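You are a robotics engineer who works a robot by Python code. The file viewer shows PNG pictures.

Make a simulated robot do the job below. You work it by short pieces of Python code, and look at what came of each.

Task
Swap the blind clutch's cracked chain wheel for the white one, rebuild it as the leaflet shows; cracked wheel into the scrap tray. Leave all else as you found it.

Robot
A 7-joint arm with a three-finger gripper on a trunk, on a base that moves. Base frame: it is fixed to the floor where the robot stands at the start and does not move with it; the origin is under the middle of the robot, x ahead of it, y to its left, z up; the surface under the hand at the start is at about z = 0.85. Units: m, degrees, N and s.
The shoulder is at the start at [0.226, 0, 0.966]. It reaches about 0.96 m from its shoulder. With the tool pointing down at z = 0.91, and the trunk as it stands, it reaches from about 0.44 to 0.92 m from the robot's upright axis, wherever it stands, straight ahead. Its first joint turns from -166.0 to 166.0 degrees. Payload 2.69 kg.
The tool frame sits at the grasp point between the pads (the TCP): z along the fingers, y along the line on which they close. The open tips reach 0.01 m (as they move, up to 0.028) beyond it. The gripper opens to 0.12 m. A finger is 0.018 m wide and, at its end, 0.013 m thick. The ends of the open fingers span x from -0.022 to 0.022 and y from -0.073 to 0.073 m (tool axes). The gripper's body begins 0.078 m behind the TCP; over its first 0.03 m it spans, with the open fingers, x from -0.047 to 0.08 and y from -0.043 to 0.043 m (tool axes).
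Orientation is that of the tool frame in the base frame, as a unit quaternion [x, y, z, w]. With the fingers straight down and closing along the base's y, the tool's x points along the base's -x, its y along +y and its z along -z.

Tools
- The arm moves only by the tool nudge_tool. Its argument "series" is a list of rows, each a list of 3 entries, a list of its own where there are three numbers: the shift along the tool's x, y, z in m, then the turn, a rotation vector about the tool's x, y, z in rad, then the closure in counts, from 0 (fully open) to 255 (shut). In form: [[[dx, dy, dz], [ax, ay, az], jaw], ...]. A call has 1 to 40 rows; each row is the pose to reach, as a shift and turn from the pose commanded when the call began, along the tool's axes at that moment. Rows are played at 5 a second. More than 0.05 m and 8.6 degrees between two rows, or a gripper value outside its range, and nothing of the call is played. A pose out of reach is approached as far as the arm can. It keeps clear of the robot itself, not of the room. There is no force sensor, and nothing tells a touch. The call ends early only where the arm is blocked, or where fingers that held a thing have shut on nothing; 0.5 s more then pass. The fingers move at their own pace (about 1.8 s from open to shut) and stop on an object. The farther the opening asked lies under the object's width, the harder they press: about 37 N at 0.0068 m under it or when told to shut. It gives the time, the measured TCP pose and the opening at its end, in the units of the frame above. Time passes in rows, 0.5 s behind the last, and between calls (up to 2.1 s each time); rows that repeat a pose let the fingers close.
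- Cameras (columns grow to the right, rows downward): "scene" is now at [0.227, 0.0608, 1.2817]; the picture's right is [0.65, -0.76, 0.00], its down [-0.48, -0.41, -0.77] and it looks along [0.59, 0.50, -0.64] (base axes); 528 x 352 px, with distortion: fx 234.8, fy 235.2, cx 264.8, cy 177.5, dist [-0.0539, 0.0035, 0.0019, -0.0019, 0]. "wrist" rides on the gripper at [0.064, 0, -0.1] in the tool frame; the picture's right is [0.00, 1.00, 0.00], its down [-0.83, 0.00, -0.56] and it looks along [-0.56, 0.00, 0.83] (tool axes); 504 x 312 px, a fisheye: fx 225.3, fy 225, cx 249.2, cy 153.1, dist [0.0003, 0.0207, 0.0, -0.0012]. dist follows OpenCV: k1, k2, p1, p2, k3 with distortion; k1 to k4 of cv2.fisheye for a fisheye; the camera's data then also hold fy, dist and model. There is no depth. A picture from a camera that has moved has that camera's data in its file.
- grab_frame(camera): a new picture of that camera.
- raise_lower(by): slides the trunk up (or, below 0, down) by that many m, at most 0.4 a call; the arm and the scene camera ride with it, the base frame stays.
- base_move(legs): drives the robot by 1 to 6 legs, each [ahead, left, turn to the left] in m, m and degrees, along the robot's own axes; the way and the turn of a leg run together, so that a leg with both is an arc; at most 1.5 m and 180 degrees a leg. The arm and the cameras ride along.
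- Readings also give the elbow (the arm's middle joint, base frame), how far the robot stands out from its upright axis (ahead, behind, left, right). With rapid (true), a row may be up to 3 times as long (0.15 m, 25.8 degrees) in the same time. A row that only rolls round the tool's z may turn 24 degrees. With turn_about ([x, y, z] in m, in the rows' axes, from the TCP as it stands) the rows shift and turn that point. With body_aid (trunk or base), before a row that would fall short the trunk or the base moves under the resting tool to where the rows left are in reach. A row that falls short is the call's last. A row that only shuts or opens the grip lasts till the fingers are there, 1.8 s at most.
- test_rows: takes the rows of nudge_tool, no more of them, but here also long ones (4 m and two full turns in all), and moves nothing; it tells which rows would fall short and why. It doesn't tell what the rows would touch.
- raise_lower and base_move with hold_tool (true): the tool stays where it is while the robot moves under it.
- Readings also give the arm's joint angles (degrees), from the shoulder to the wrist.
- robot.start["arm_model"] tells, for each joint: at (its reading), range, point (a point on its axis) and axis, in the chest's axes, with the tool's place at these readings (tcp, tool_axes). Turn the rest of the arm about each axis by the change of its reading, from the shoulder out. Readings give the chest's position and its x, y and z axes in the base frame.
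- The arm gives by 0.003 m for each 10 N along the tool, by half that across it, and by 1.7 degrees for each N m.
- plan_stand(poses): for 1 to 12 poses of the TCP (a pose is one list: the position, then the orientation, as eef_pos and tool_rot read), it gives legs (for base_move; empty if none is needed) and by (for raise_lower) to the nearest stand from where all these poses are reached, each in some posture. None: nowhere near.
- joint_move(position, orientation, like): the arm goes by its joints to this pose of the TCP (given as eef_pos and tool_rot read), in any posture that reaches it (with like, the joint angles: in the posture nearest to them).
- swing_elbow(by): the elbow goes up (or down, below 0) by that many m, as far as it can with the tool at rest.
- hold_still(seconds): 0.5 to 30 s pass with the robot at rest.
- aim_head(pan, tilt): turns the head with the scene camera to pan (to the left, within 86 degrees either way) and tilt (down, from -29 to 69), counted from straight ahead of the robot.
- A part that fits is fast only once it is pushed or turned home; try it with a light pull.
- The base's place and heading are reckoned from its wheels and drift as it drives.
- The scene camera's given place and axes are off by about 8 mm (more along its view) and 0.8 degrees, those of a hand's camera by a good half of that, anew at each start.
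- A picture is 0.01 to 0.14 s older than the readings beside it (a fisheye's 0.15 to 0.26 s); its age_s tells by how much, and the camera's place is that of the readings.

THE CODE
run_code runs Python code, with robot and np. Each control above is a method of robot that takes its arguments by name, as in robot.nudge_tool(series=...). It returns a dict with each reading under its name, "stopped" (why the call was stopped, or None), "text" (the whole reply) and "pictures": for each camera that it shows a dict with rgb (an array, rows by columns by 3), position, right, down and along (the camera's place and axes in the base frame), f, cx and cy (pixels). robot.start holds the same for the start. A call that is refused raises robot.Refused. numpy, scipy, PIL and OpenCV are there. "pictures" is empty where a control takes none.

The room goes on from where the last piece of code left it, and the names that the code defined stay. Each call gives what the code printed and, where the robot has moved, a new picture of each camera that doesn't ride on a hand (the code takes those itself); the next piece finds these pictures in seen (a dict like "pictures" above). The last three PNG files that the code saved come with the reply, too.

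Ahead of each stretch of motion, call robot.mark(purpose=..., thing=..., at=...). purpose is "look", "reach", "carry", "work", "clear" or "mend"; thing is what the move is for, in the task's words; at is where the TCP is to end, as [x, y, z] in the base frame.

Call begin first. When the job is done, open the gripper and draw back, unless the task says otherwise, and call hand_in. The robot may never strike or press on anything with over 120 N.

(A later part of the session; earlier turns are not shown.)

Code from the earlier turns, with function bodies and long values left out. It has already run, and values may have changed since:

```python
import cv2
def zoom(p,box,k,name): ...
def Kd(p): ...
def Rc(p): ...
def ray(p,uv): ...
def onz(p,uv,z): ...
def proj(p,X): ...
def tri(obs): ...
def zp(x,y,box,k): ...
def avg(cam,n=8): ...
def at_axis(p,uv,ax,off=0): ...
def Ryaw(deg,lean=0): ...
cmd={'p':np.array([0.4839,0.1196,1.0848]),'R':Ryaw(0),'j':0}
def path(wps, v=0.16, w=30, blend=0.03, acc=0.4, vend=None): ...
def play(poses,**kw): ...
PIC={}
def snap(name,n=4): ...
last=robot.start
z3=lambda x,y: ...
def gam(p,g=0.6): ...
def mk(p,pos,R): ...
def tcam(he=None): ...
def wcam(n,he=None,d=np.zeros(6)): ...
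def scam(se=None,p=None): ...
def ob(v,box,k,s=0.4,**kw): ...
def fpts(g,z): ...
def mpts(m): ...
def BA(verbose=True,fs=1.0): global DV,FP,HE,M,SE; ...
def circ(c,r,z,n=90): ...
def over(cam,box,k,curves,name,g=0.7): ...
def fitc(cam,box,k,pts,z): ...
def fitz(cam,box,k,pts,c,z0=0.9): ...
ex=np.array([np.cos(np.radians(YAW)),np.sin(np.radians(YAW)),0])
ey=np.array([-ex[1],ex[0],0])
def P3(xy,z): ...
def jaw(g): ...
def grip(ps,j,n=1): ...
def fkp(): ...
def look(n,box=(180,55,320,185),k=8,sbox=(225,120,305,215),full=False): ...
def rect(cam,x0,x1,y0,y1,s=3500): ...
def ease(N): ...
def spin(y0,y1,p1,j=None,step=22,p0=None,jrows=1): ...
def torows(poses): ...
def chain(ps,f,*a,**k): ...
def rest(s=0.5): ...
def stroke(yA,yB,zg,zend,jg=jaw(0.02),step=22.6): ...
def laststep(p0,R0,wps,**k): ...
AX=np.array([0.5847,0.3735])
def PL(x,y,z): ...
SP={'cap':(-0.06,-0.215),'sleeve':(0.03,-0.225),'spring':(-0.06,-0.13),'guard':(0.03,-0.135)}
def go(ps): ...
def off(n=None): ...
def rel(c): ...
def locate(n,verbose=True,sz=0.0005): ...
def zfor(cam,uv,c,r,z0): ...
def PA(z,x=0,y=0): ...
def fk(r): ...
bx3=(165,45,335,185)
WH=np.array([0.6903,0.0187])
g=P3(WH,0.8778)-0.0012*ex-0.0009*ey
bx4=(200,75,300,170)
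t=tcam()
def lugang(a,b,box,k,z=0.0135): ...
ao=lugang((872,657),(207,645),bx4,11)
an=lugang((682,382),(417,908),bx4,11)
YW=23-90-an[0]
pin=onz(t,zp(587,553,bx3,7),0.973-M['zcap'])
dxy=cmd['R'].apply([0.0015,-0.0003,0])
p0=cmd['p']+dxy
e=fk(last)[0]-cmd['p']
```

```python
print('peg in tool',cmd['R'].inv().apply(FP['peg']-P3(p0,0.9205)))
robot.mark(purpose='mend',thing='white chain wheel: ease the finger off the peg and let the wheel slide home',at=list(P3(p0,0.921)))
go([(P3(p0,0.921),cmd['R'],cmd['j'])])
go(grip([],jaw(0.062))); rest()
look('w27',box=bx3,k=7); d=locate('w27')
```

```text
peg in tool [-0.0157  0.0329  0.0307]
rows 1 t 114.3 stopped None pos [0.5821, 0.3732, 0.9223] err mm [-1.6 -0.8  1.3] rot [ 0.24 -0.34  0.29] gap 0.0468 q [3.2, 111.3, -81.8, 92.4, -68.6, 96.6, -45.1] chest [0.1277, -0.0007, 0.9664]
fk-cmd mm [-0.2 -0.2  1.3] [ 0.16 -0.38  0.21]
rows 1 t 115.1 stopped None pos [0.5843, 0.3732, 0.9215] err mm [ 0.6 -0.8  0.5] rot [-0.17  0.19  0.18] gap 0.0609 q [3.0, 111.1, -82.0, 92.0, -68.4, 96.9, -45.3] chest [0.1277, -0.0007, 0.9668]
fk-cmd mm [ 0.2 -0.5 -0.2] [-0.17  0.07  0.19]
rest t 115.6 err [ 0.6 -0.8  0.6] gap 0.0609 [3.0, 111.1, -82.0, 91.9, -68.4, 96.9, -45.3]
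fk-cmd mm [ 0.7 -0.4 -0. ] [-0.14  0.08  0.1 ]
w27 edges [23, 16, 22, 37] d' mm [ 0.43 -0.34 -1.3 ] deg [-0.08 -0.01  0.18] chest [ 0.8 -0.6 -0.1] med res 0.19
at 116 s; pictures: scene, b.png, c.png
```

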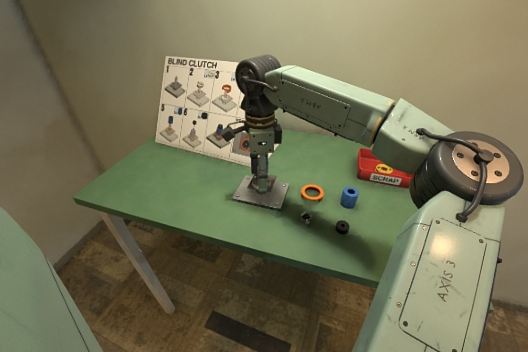

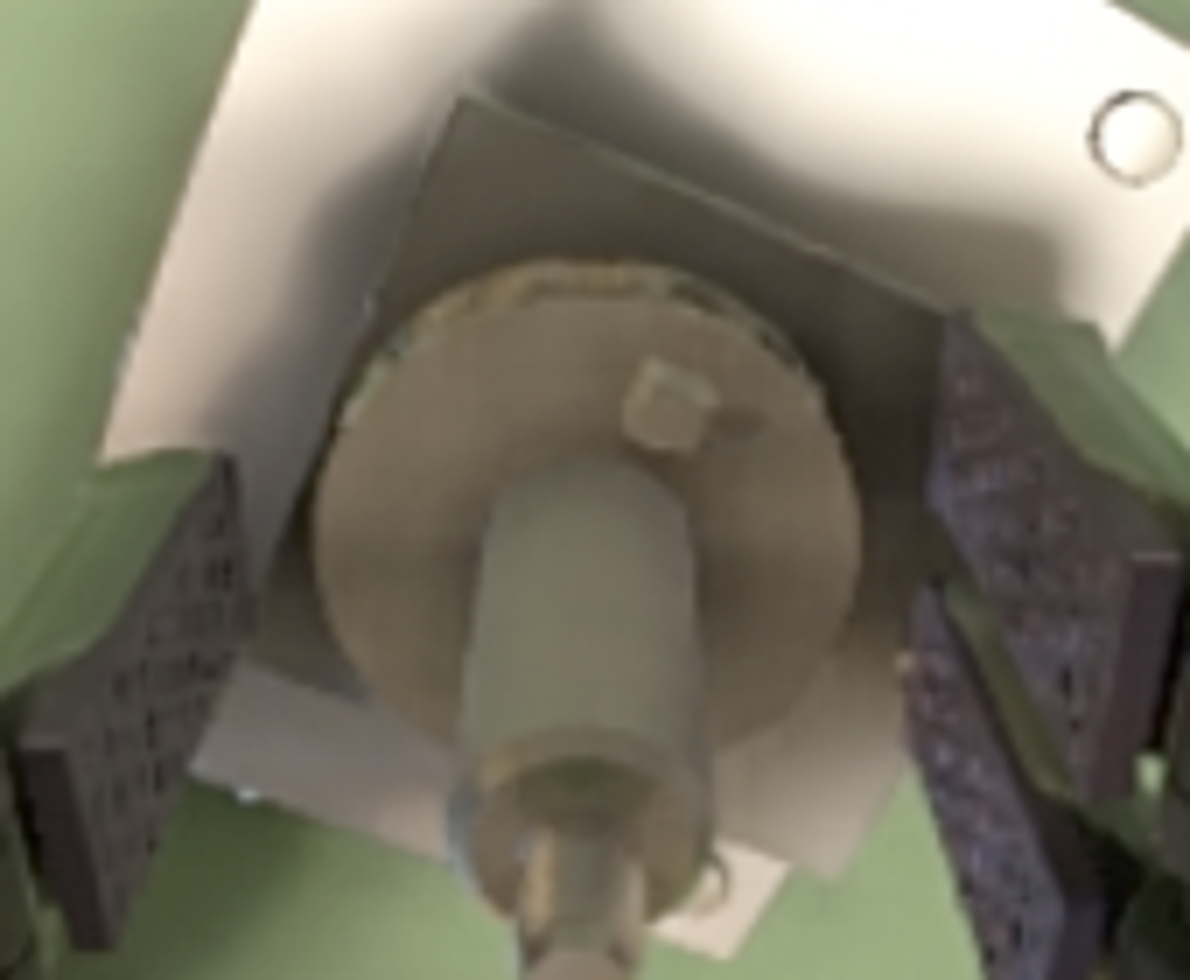

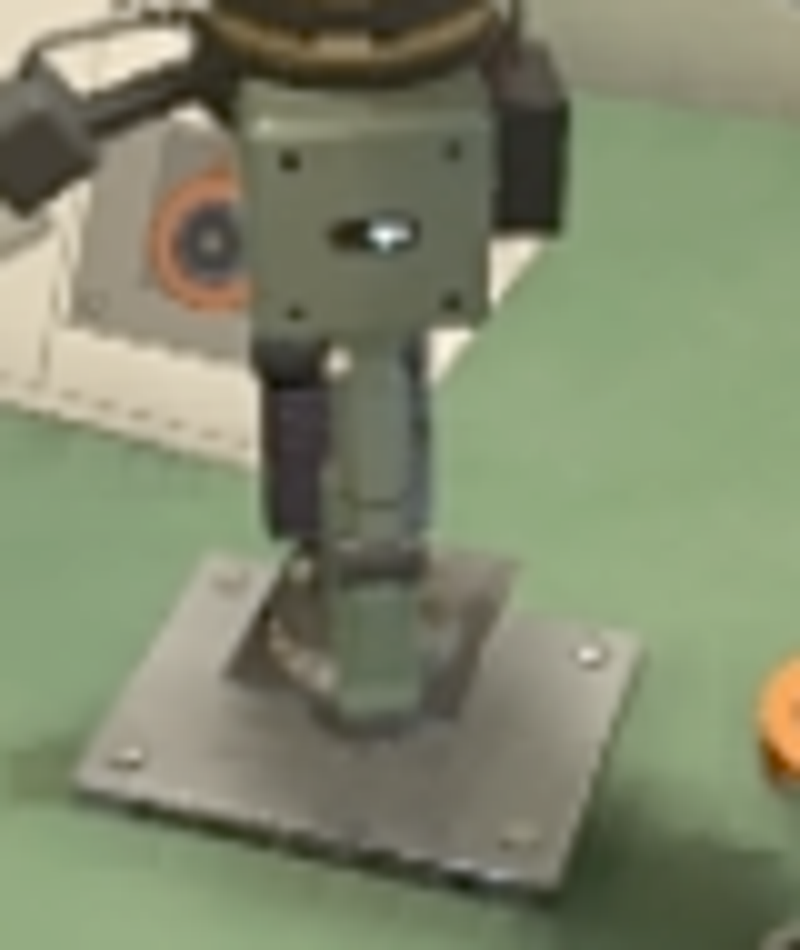

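```python
f1=fitz(wcam('w27'),bx3,7,[(590,297),(314,530),(862,530),(400,712),(780,715),(420,350),(760,355)],AX); print('white',f1)
f0=fitz(wcam('ow_grip'),bx3,7,[(592,311),(306,555),(877,555),(378,728),(820,718),(420,362),(765,362)],AX); print('old',f0)
assert abs(f1[0][1]-f0[0][1])<0.004
robot.mark(purpose='reach',thing='orange chain guard',at=list(PL(*SP['guard'],0.877)))
go(path([(P3(p0,1.008),Ryaw(-25),jaw(0.066)),(PL(0.025,-0.11,1.005),Ryaw(12),jaw(0.07)),(PL(*SP['guard'],0.95),Ryaw(23),jaw(0.072)),(PL(*SP['guard'],0.877),None,None)],v=0.16,w=38,acc=0.3,vend=0.08,blend=0.025))
look('w28',box=bx3,k=7,sbox=(225,150,300,215))
```

```text
white (array([0.024 , 0.8964]), np.float64(0.0003922408870207783))
old (array([0.0243, 0.8942]), np.float64(0.0002824914394066319))
rows 18 t 119.5 stopped None pos [0.6611, 0.2641, 0.8775] err mm [-2.4 -0.5  0.5] rot [-0.07 -0.25  0.07] gap 0.071 q [18.6, 101.1, -78.5, 97.0, -77.4, 99.8, -122.3] chest [0.1254, 0.0006, 0.9675]
fk-cmd mm [-0.4 -1.  -0.2] [ 0.03 -0.01 -0.09]
fk-cmd mm [-0.4 -1.  -0.2] [ 0.03 -0.01 -0.09]
at 120 s; pictures: scene, b.png, c.png
```

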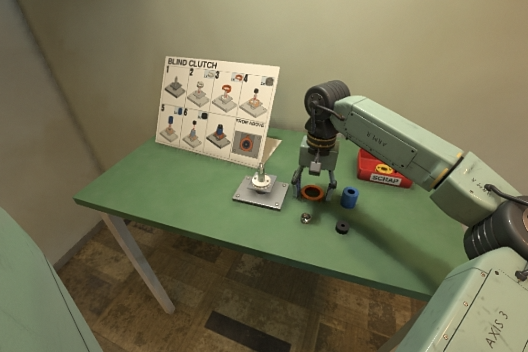

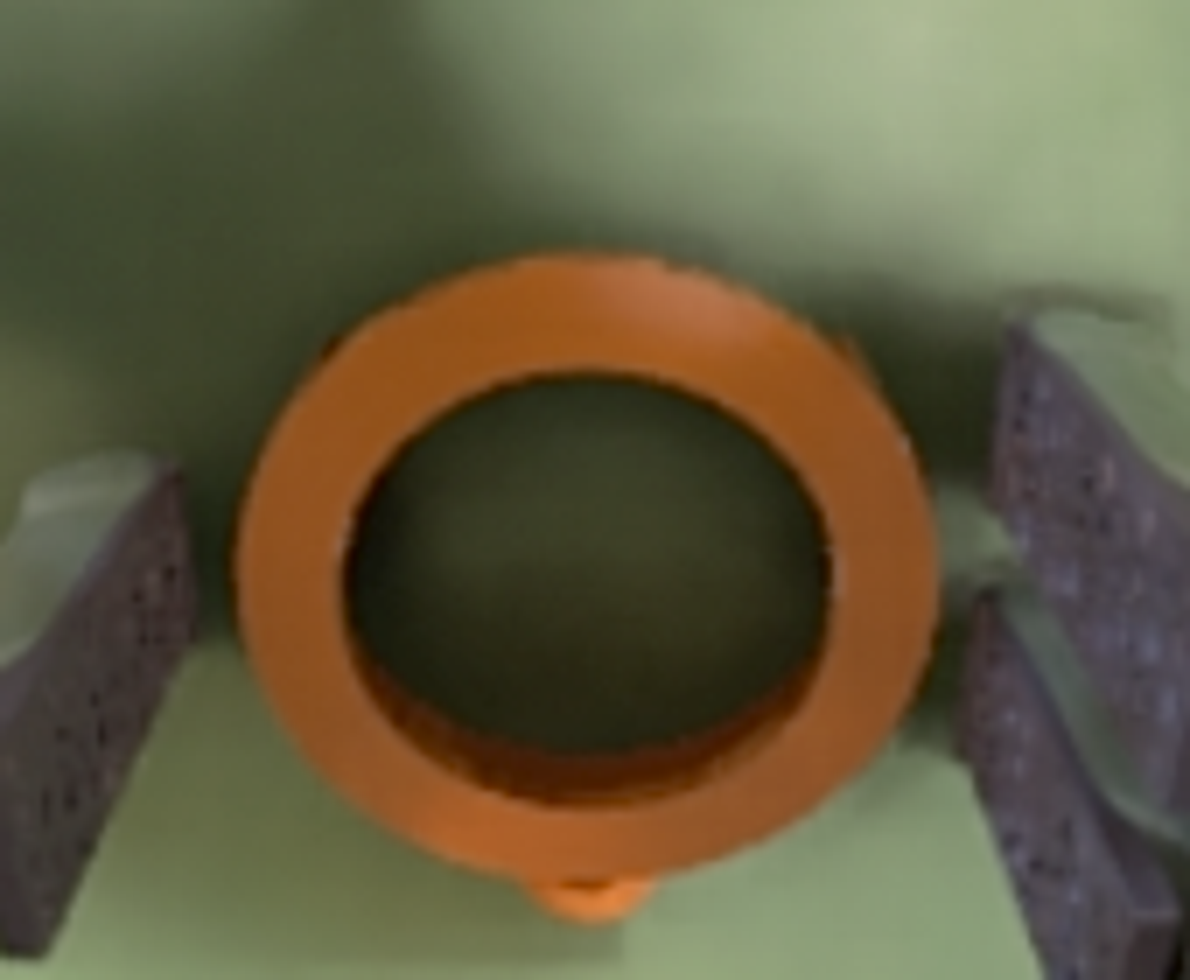

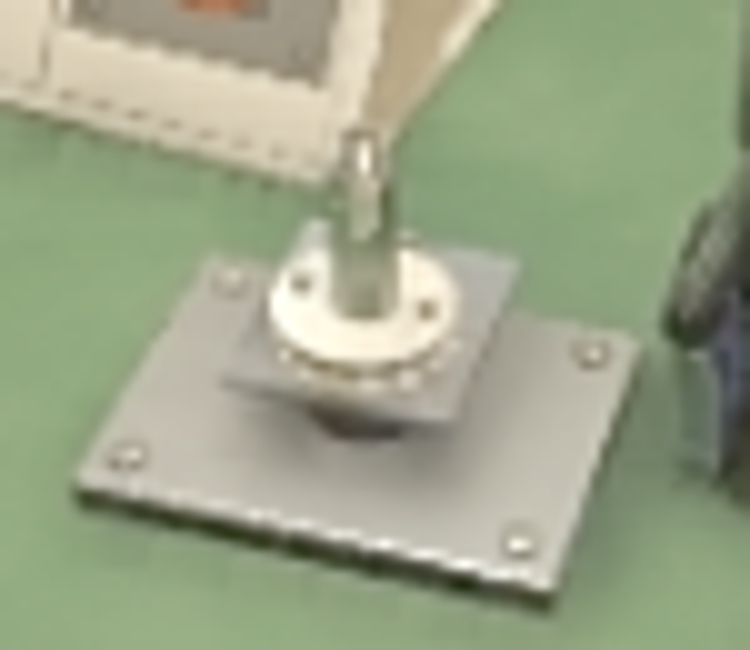

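```python
go(grip([(PL(SP['guard'][0]-0.0003,SP['guard'][1],0.8767),cmd['R'],cmd['j'])],jaw(0.051)))
assert 0.054<last['finger_gap']<0.061
robot.mark(purpose='carry',thing='orange chain guard: over the wheel, eye on the peg',at=list(PA(0.9128)))
go(path([(PL(*SP['guard'],0.96),None,None),(PL(0.02,-0.09,1.005),None,None),(PA(1.005),None,None),(PA(0.928),None,None)],v=0.16,acc=0.3,vend=0.08,blend=0.03))
rest(); look('w29',box=bx3,k=7); d=locate('w29'); locate('gd_grip')
def shift(a,b,box):
    A=cv2.cvtColor(PIC[a]['rgb'],cv2.COLOR_RGB2LAB)[...,1].astype(np.float32); Bm=cv2.cvtColor(PIC[b]['rgb'],cv2.COLOR_RGB2LAB)[...,1].astype(np.float32)
    x0,y0,x1,y1=box; w=np.eye(2,3,dtype=np.float32)
    cc,w=cv2.findTransformECC(A[y0:y1,x0:x1],Bm[y0:y1,x0:x1],w,cv2.MOTION_TRANSLATION); return cc,w[:,2]
print(shift('gd_grip','w29',(192,75,305,150)))
```

```text
rows 2 t 120.8 stopped None pos [0.6599, 0.2637, 0.8784] err mm [-3.3 -0.8  1.7] rot [ 0.05 -0.22  0.07] gap 0.0571 q [18.5, 101.1, -78.5, 97.1, -77.4, 99.8, -122.2] chest [0.1254, 0.0006, 0.9675]
fk-cmd mm [-1.1 -0.1 -0. ] [ 0.   -0.02  0.01]
rows 16 t 124.2 stopped None pos [0.5856, 0.3741, 0.9287] err mm [0.6 0.9 0.7] rot [-0.07 -0.25  0.07] gap 0.0571 q [2.2, 107.5, -77.8, 91.5, -71.9, 101.2, -110.0] chest [0.1255, 0.0006, 0.9675]
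fk-cmd mm [-0.4  0.3 -0.6] [-0.03 -0.07 -0.03]
rest t 124.7 err [0.4 1.  1. ] gap 0.0571 [2.2, 107.6, -77.8, 91.5, -71.8, 101.2, -110.0]
fk-cmd mm [-0.7  0.3 -0. ] [-0.04 -0.07 -0.01]
w29 edges [60, 20, 1, 31] d' mm [ 0.49  0.73 -0.62] deg [ 0.   -0.   -0.31] chest [-1.5  0.7  0.6] med res 0.11
gd_grip edges [54, 20, 5, 31] d' mm [ 0.15  0.05 -0.68] deg [ 0.    0.   -0.21] chest [-0.7  1.2 -0.1] med res 0.1
(0.9618762882110902, array([-0.17  ,  0.6526], dtype=float32))
at 125 s; pictures: scene, b.png, c.png
```

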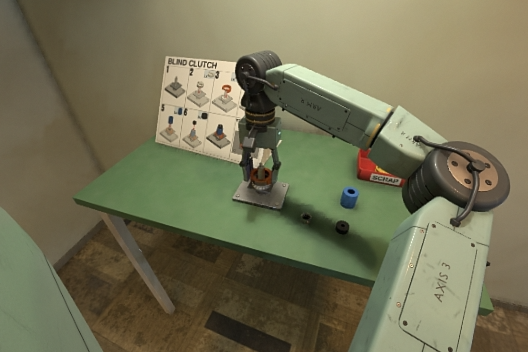

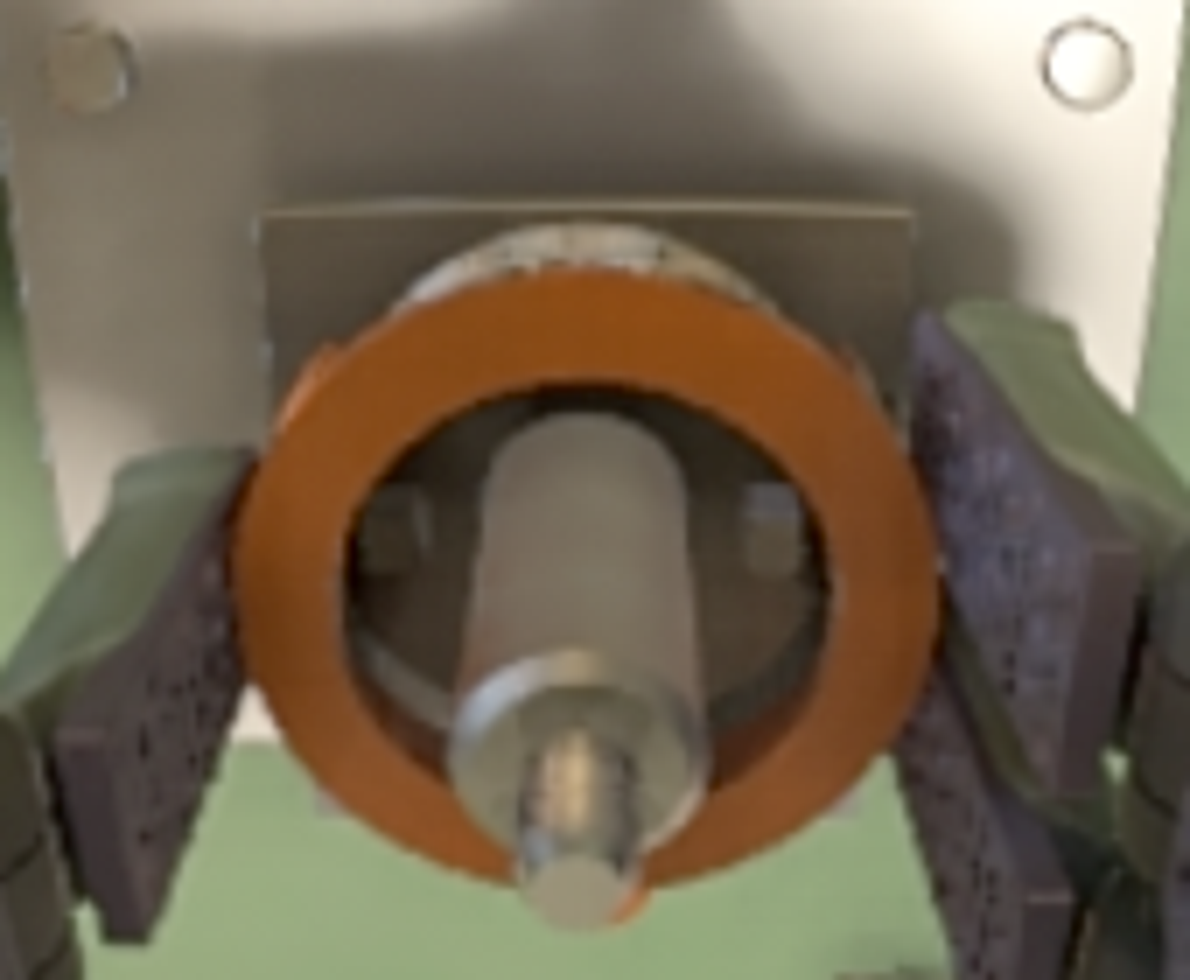

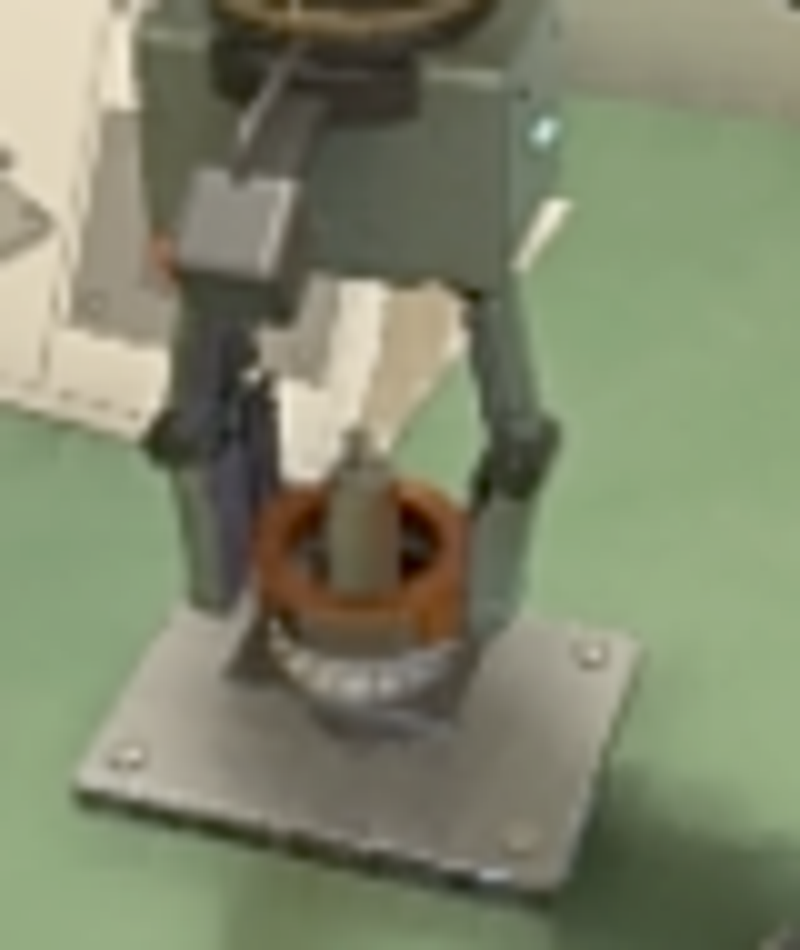

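```python
p0=PA(0,-0.0007,-0.0004)
go(path([(P3(p0,0.926),None,None),(P3(p0,0.9118),None,None)],v=0.02,acc=0.1,blend=0.001))
look('w30',box=bx3,k=7); d=locate('w30',sz=0.003); locate('gd_grip',sz=0.003); print(shift('gd_grip','w30',(192,75,305,150)))
```

```text
rows 6 t 126.1 stopped None pos [0.5841, 0.3727, 0.9133] err mm [-0.4  0.1  1.5] rot [ 0.05 -0.22  0.07] gap 0.0571 q [2.7, 106.5, -78.7, 93.0, -72.8, 100.0, -109.6] chest [0.1253, 0.0006, 0.9675]
fk-cmd mm [-0.3 -0.3  1.2] [-0.05 -0.14  0.04]
fk-cmd mm [-0.3 -0.3  1.2] [-0.05 -0.14  0.04]
w30 edges [60, 18, 5, 31] d' mm [0.24 0.3  1.1 ] deg [ 0.   -0.   -0.27] chest [-1.6  0.7  0.6] med res 0.11
gd_grip edges [54, 20, 5, 31] d' mm [ 0.15  0.05 -0.7 ] deg [ 0.    0.   -0.21] chest [-0.7  1.2 -0.1] med res 0.1
(0.9872798158399536, array([-0.0803,  0.5829], dtype=float32))
at 126 s; pictures: scene, b.png, c.png
```

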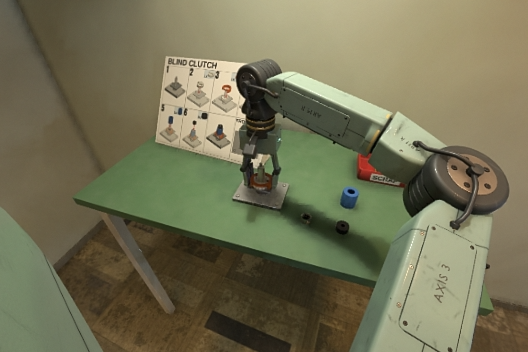

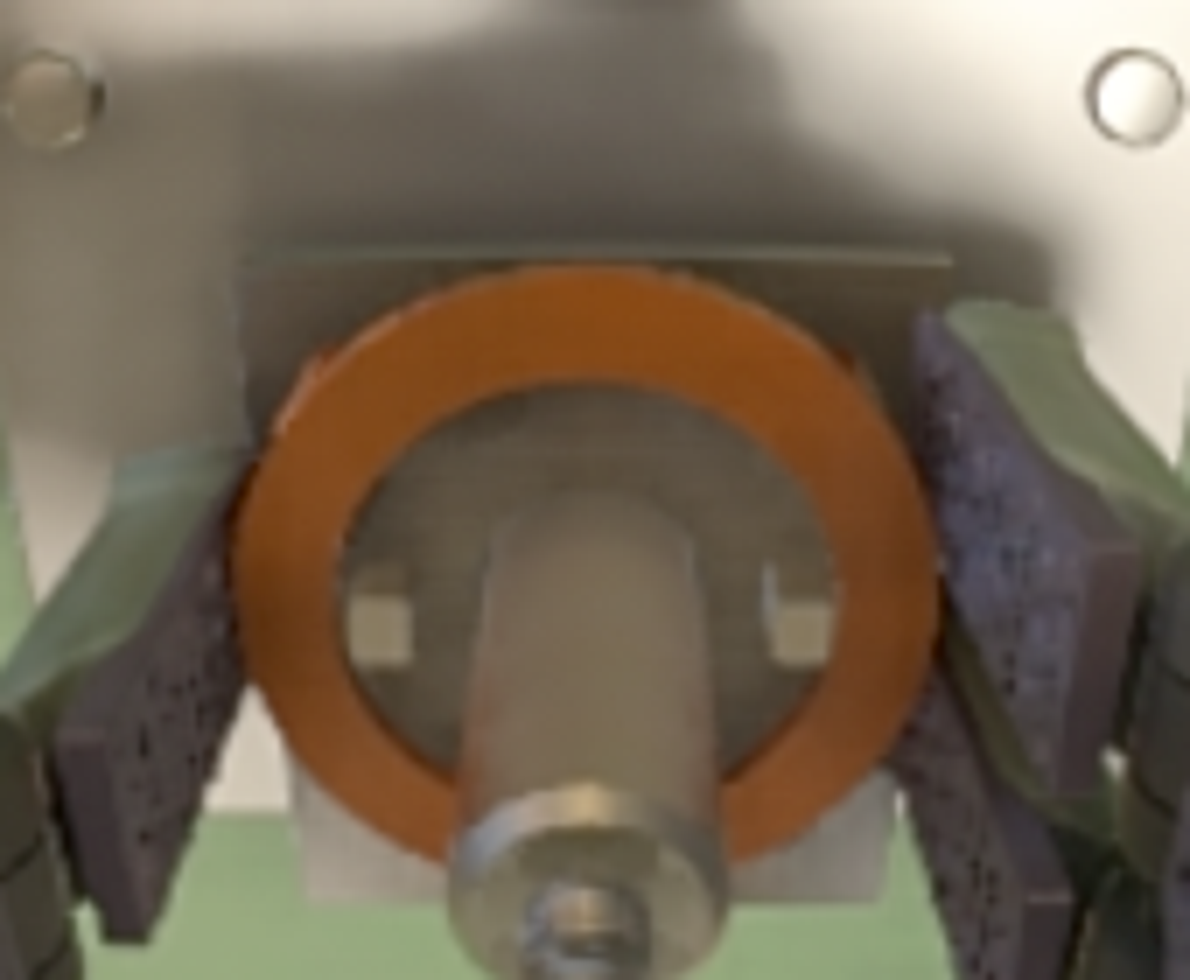

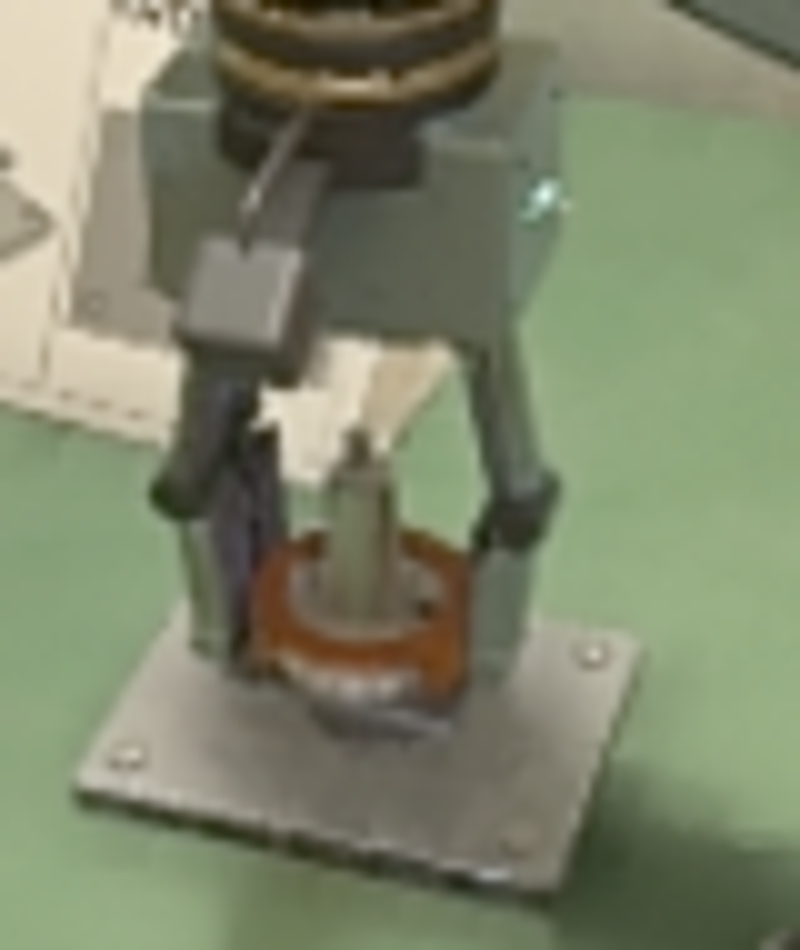

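```python
robot.mark(purpose='clear',thing='orange chain guard',at=list(cmd['p']))
go(grip([],jaw(0.072)))
robot.mark(purpose='reach',thing='spring',at=list(PL(*SP['spring'],0.8852)))
go(path([(P3(p0,0.95),None,None),(P3(p0,1.008),None,jaw(0.062)),(PL(-0.045,-0.10,1.003),None,jaw(0.05)),(PL(*SP['spring'],0.95),None,jaw(0.04)),(PL(*SP['spring'],0.8852),None,None)],v=0.18,acc=0.3,vend=0.08,blend=0.03))
look('w31',sbox=(225,150,300,215))
```

```text
rows 1 t 126.9 stopped None pos [0.5831, 0.3727, 0.9134] err mm [-1.4  0.1  1.6] rot [ 0.05 -0.22  0.07] gap 0.0711 q [2.7, 106.4, -78.7, 93.0, -72.8, 99.9, -109.5] chest [0.1254, 0.0006, 0.9675]
fk-cmd mm [-0.4  0.2  0.6] [ 0.06 -0.03 -0.06]
rows 17 t 130.6 stopped None pos [0.5795, 0.2302, 0.8858] err mm [-0.8 -0.2  0.6] rot [ 0.05 -0.22  0.07] gap 0.0403 q [27.0, 104.8, -75.4, 114.6, -70.4, 96.6, -112.4] chest [0.1259, 0.0005, 0.9667]
fk-cmd mm [-0.5 -0.4  0.1] [ 0.02 -0.03  0.05]
fk-cmd mm [-0.5 -0.4  0.1] [ 0.02 -0.03  0.05]
at 131 s; pictures: scene, b.png, c.png
```

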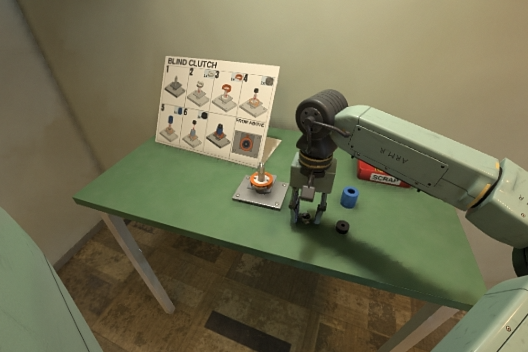

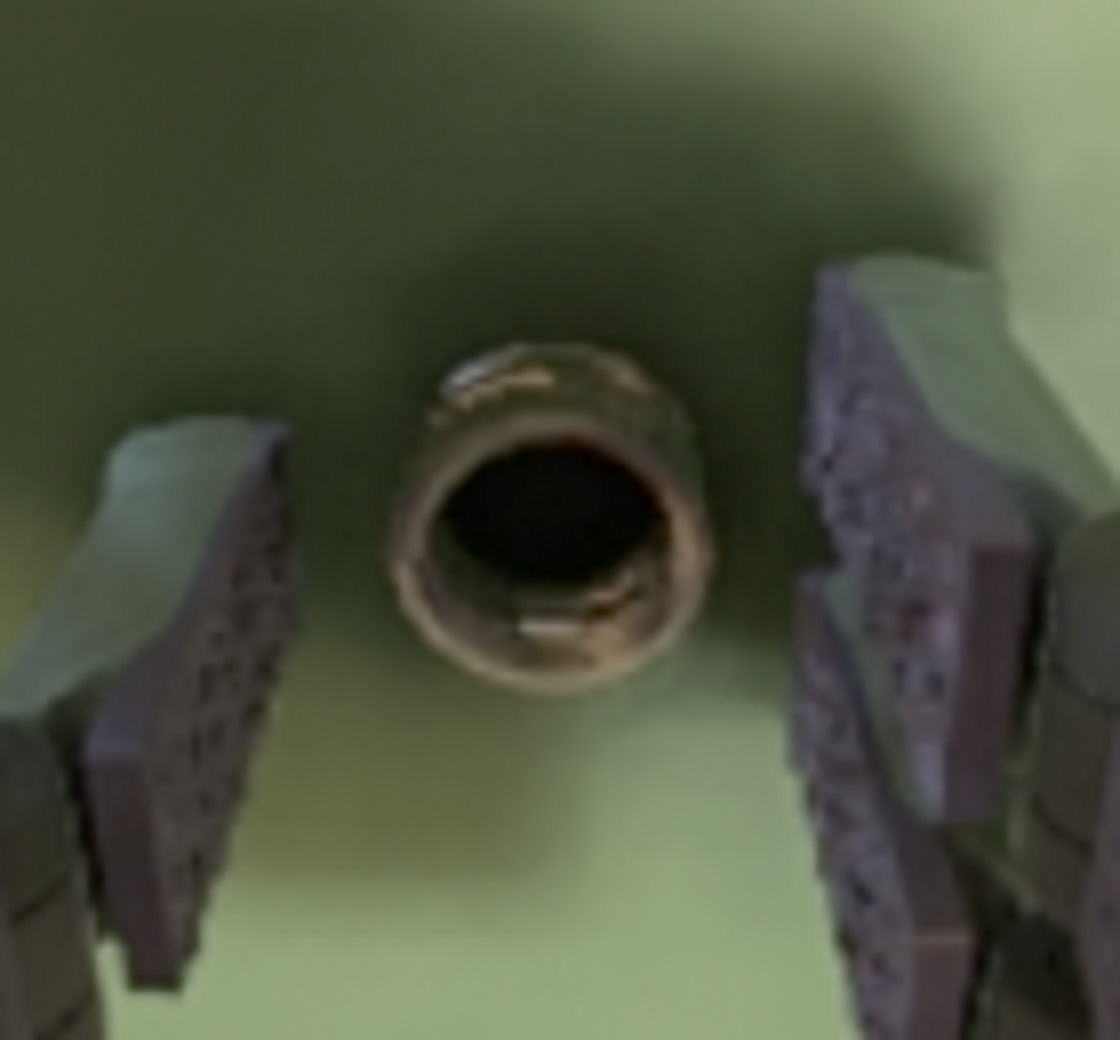

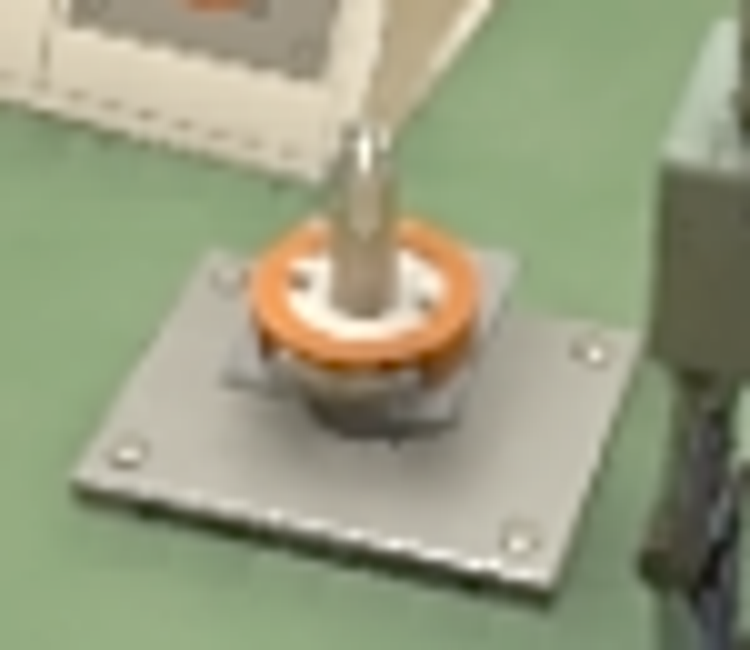

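```python
go(grip([],jaw(0.017)))
assert 0.02<last['finger_gap']<0.027
robot.mark(purpose='carry',thing='spring: onto the post',at=list(PA(0.932)))
go(path([(PL(*SP['spring'],0.965),None,None),(PL(-0.04,-0.085,1.012),None,None),(PA(1.012),None,None),(PA(0.979),None,None)],v=0.16,acc=0.3,vend=0.08,blend=0.03))
rest(); look('w32',box=(215,85,285,150),k=15); d=locate('w32')
```

```text
rows 1 t 131.9 stopped None pos [0.5795, 0.2302, 0.8858] err mm [-0.8 -0.2  0.6] rot [ 0.05 -0.22  0.07] gap 0.0237 q [27.0, 104.8, -75.4, 114.6, -70.4, 96.6, -112.4] chest [0.1259, 0.0005, 0.9667]
fk-cmd mm [-0.5 -0.4  0.1] [ 0.02 -0.03  0.05]
rows 15 t 135.2 stopped None pos [0.5833, 0.3737, 0.9788] err mm [-1.7  0.5 -0.2] rot [ 0.02 -0.11  0.07] gap 0.0237 q [1.5, 113.7, -77.1, 86.4, -66.6, 103.2, -112.7] chest [0.1259, 0.0005, 0.9667]
fk-cmd mm [-0.4  0.2  0.7] [ 0.05 -0.11  0.07]
rest t 135.7 err [-1.9  0.6 -0.1] gap 0.0237 [1.5, 113.7, -77.1, 86.4, -66.5, 103.2, -112.7]
fk-cmd mm [-0.8  0.2  0.7] [ 0.05 -0.01  0.09]
w32 edges [56, 39, 5, 56] d' mm [ 0.56  0.65 -0.77] deg [ 0.   -0.01 -0.07] chest [-1.   0.6 -0.2] med res 0.11
at 136 s; pictures: scene, b.png, c.png
```

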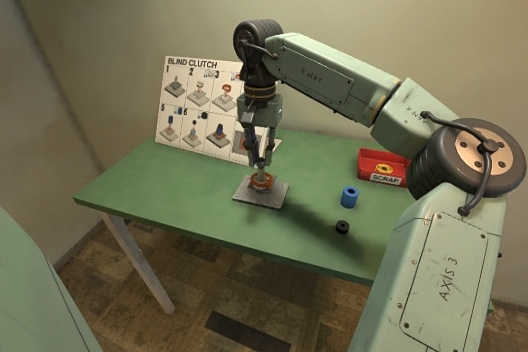

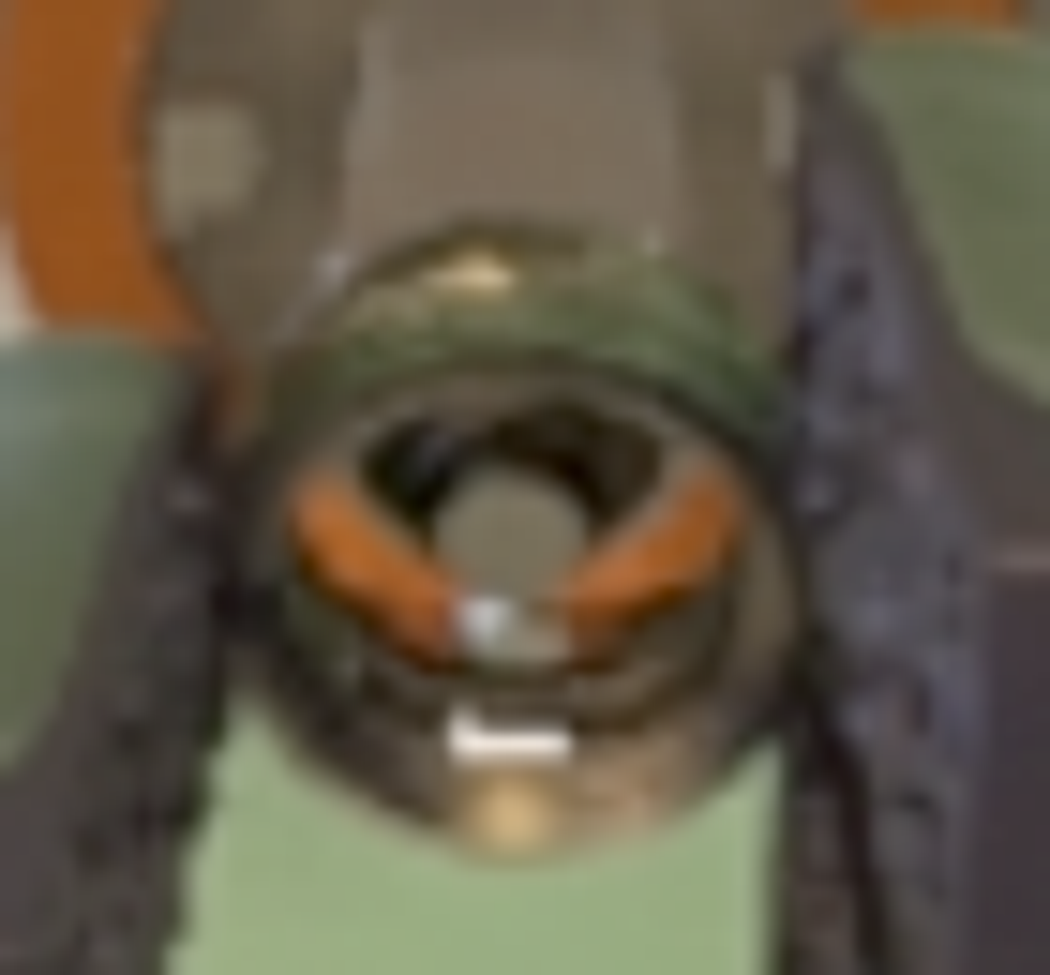

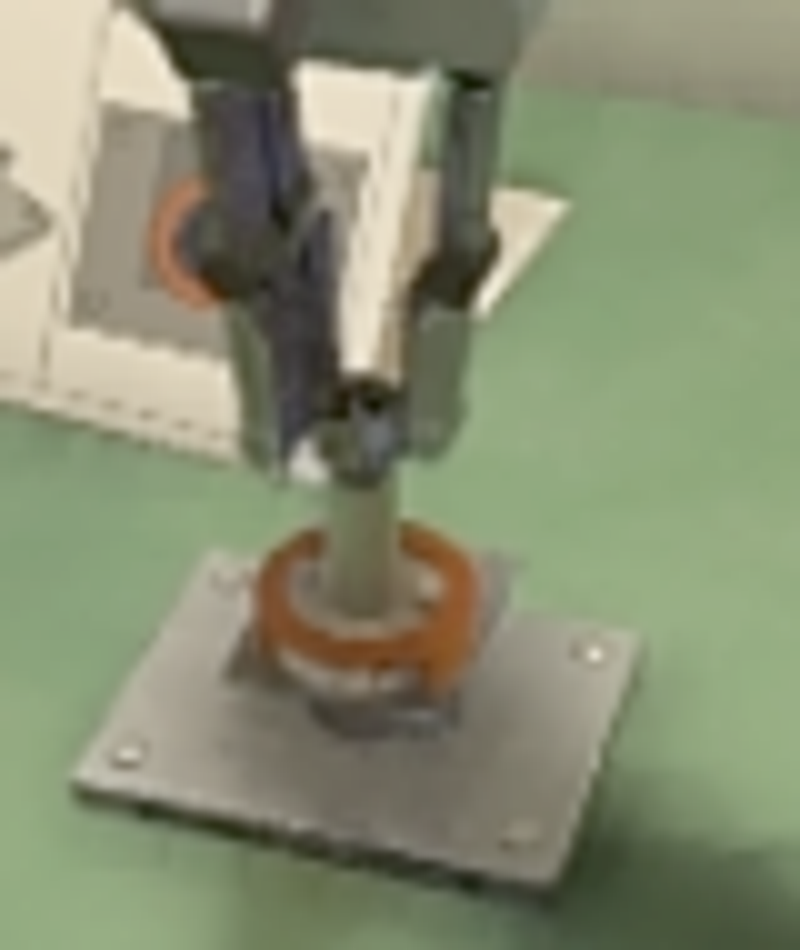

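```python
b5=(215,85)
pin=onz(t,zp(512,535,b5,15),0.979-M['zcap']); c,r=fitc(t,b5,15,[(517,360),(517,868),(225,600),(808,600)],0.0228); print(pin,c,r)
e=np.clip(0.7*(pin[:2]-c),-0.0015,0.0015); p0=cmd['p']+cmd['R'].apply([e[0],e[1],0]); print(e)
go(path([(P3(p0,0.977),None,None),(P3(p0,0.965),None,None)],v=0.025,acc=0.1,blend=0.001))
if (fk(last)[0]-cmd['p'])[2]<0.003:
    go(path([(P3(p0,0.931),None,None)],v=0.06,acc=0.15,vend=0.06))
look('w33'); d=locate('w33',sz=0.003); locate('sp_grip',sz=0.003)
```

```text
[0.0004 0.0002 0.0274] [-0.0013  0.0004] 0.011695913048359203
[ 0.0012 -0.0001]
rows 5 t 137.0 stopped None pos [0.5841, 0.3725, 0.9666] err mm [ 0.2 -0.1  1.6] rot [ 0.16 -0.2  -0.04] gap 0.0237 q [2.3, 113.5, -78.4, 88.3, -66.6, 101.1, -112.4] chest [0.126, 0.0006, 0.9667]
fk-cmd mm [-0.2  0.3  1.1] [ 0.21 -0.23  0.15]
rows 7 t 138.6 stopped None pos [0.5833, 0.3743, 0.9327] err mm [-0.6  1.7  1.7] rot [ 0.07 -0.34  0.07] gap 0.0237 q [2.8, 111.2, -80.4, 91.3, -68.6, 98.6, -111.2] chest [0.1259, 0.0004, 0.9668]
fk-cmd mm [-0.2  0.3  2.1] [-0.13 -0.26  0.09]
fk-cmd mm [-0.2  0.3  2.1] [-0.13 -0.26  0.09]
w33 edges [53, 38, 0, 44] d' mm [1.28 0.42 1.06] deg [ 0.01 -0.01 -0.11] chest [-1.   0.5 -0.1] med res 0.1
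sp_grip edges [54, 39, 0, 44] d' mm [0.86 0.   1.52] deg [ 0.01 -0.01 -0.12] chest [-1.3  0.7 -0.2] med res 0.09
at 139 s; pictures: scene, b.png, c.png
```

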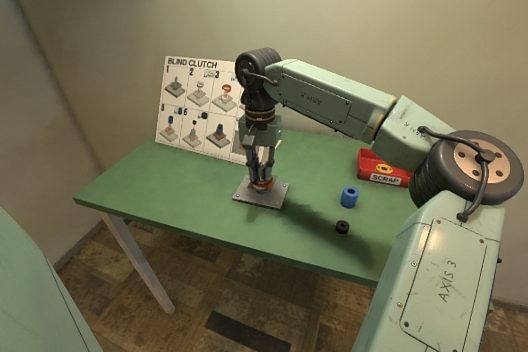

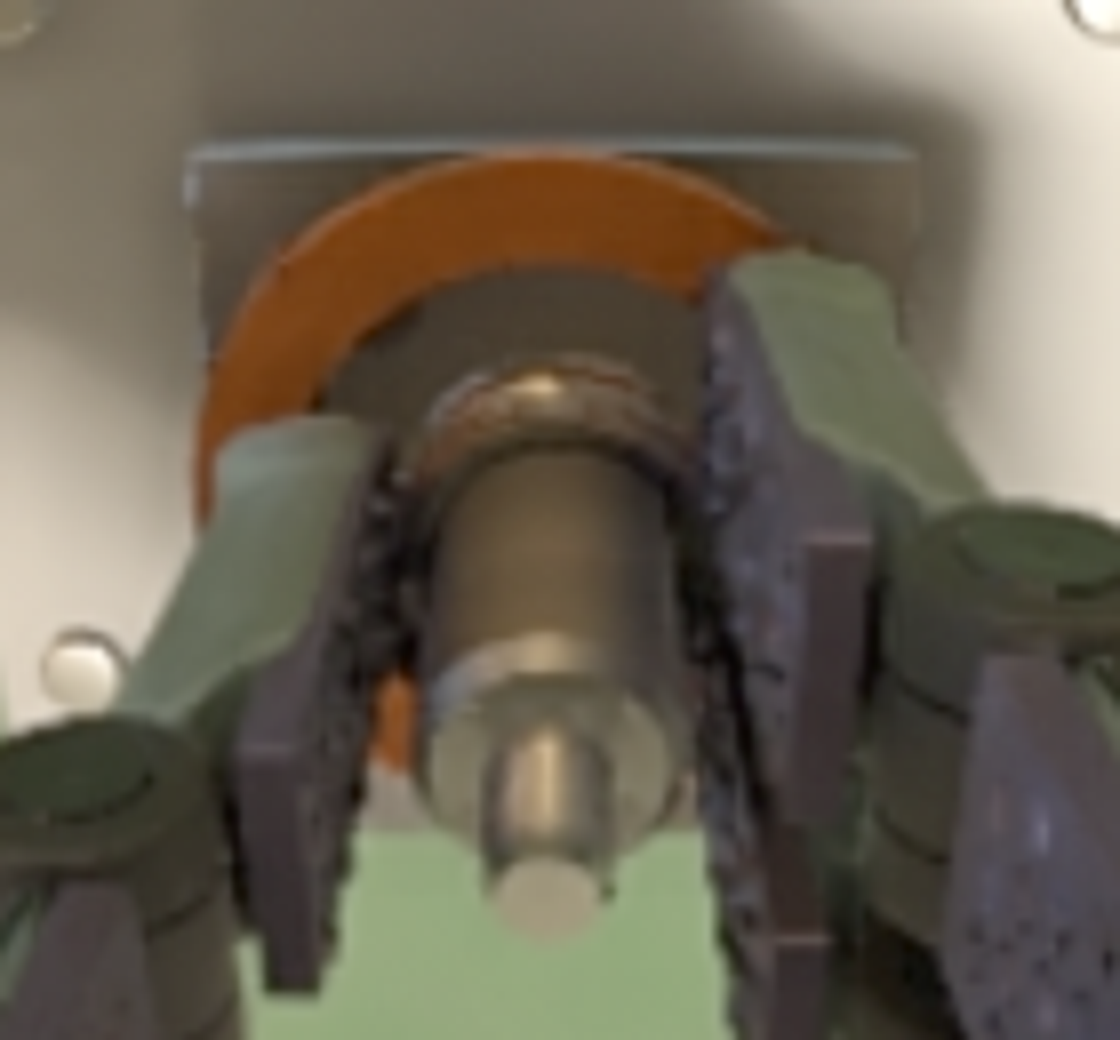

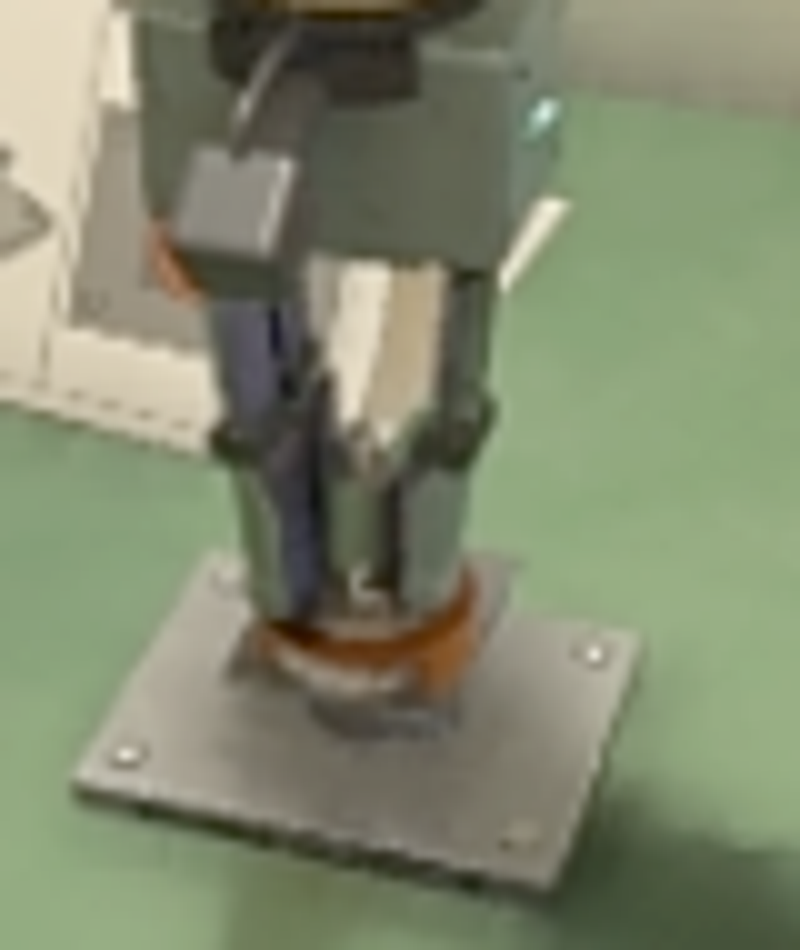

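```python
robot.mark(purpose='clear',thing='spring',at=list(P3(p0,0.9325)))
go(grip([(P3(p0,0.9325),cmd['R'],cmd['j'])],jaw(0.042))); snap('w34',10); zoom(gam(PIC['w34'],.7),(180,55,320,185),8,'a.png')
robot.mark(purpose='reach',thing='blue sleeve',at=list(PL(*SP['sleeve'],0.8965)))
go(path([(P3(p0,1.008),None,jaw(0.05)),(PL(0.025,-0.2,1.0),None,jaw(0.056)),(PL(*SP['sleeve'],0.955),None,None),(PL(*SP['sleeve'],0.8962),None,None)],v=0.18,acc=0.3,vend=0.08,blend=0.025))
look('w35',sbox=(225,150,300,215))
```

```text
rows 2 t 139.5 stopped None pos [0.5813, 0.3721, 0.9341] err mm [-2.6 -0.5  1.6] rot [ 0.14 -0.09  0.07] gap 0.0406 q [3.0, 111.1, -80.2, 91.4, -68.4, 98.6, -111.2] chest [0.1259, 0.0005, 0.9667]
fk-cmd mm [-0.8 -0.4  1.1] [0.02 0.01 0.08]
rows 18 t 143.4 stopped None pos [0.6985, 0.1769, 0.8967] err mm [-1.7 -1.2  0.5] rot [ 0.14 -0.09  0.07] gap 0.0527 q [29.7, 103.2, -77.4, 96.8, -75.1, 100.4, -133.0] chest [0.1259, 0.0005, 0.967]
fk-cmd mm [-0.5 -1.1  0.1] [ 0.2  -0.02 -0.04]
fk-cmd mm [-0.5 -1.1  0.1] [ 0.2  -0.02 -0.04]
at 143 s; pictures: scene, a.png, b.png, c.png
```

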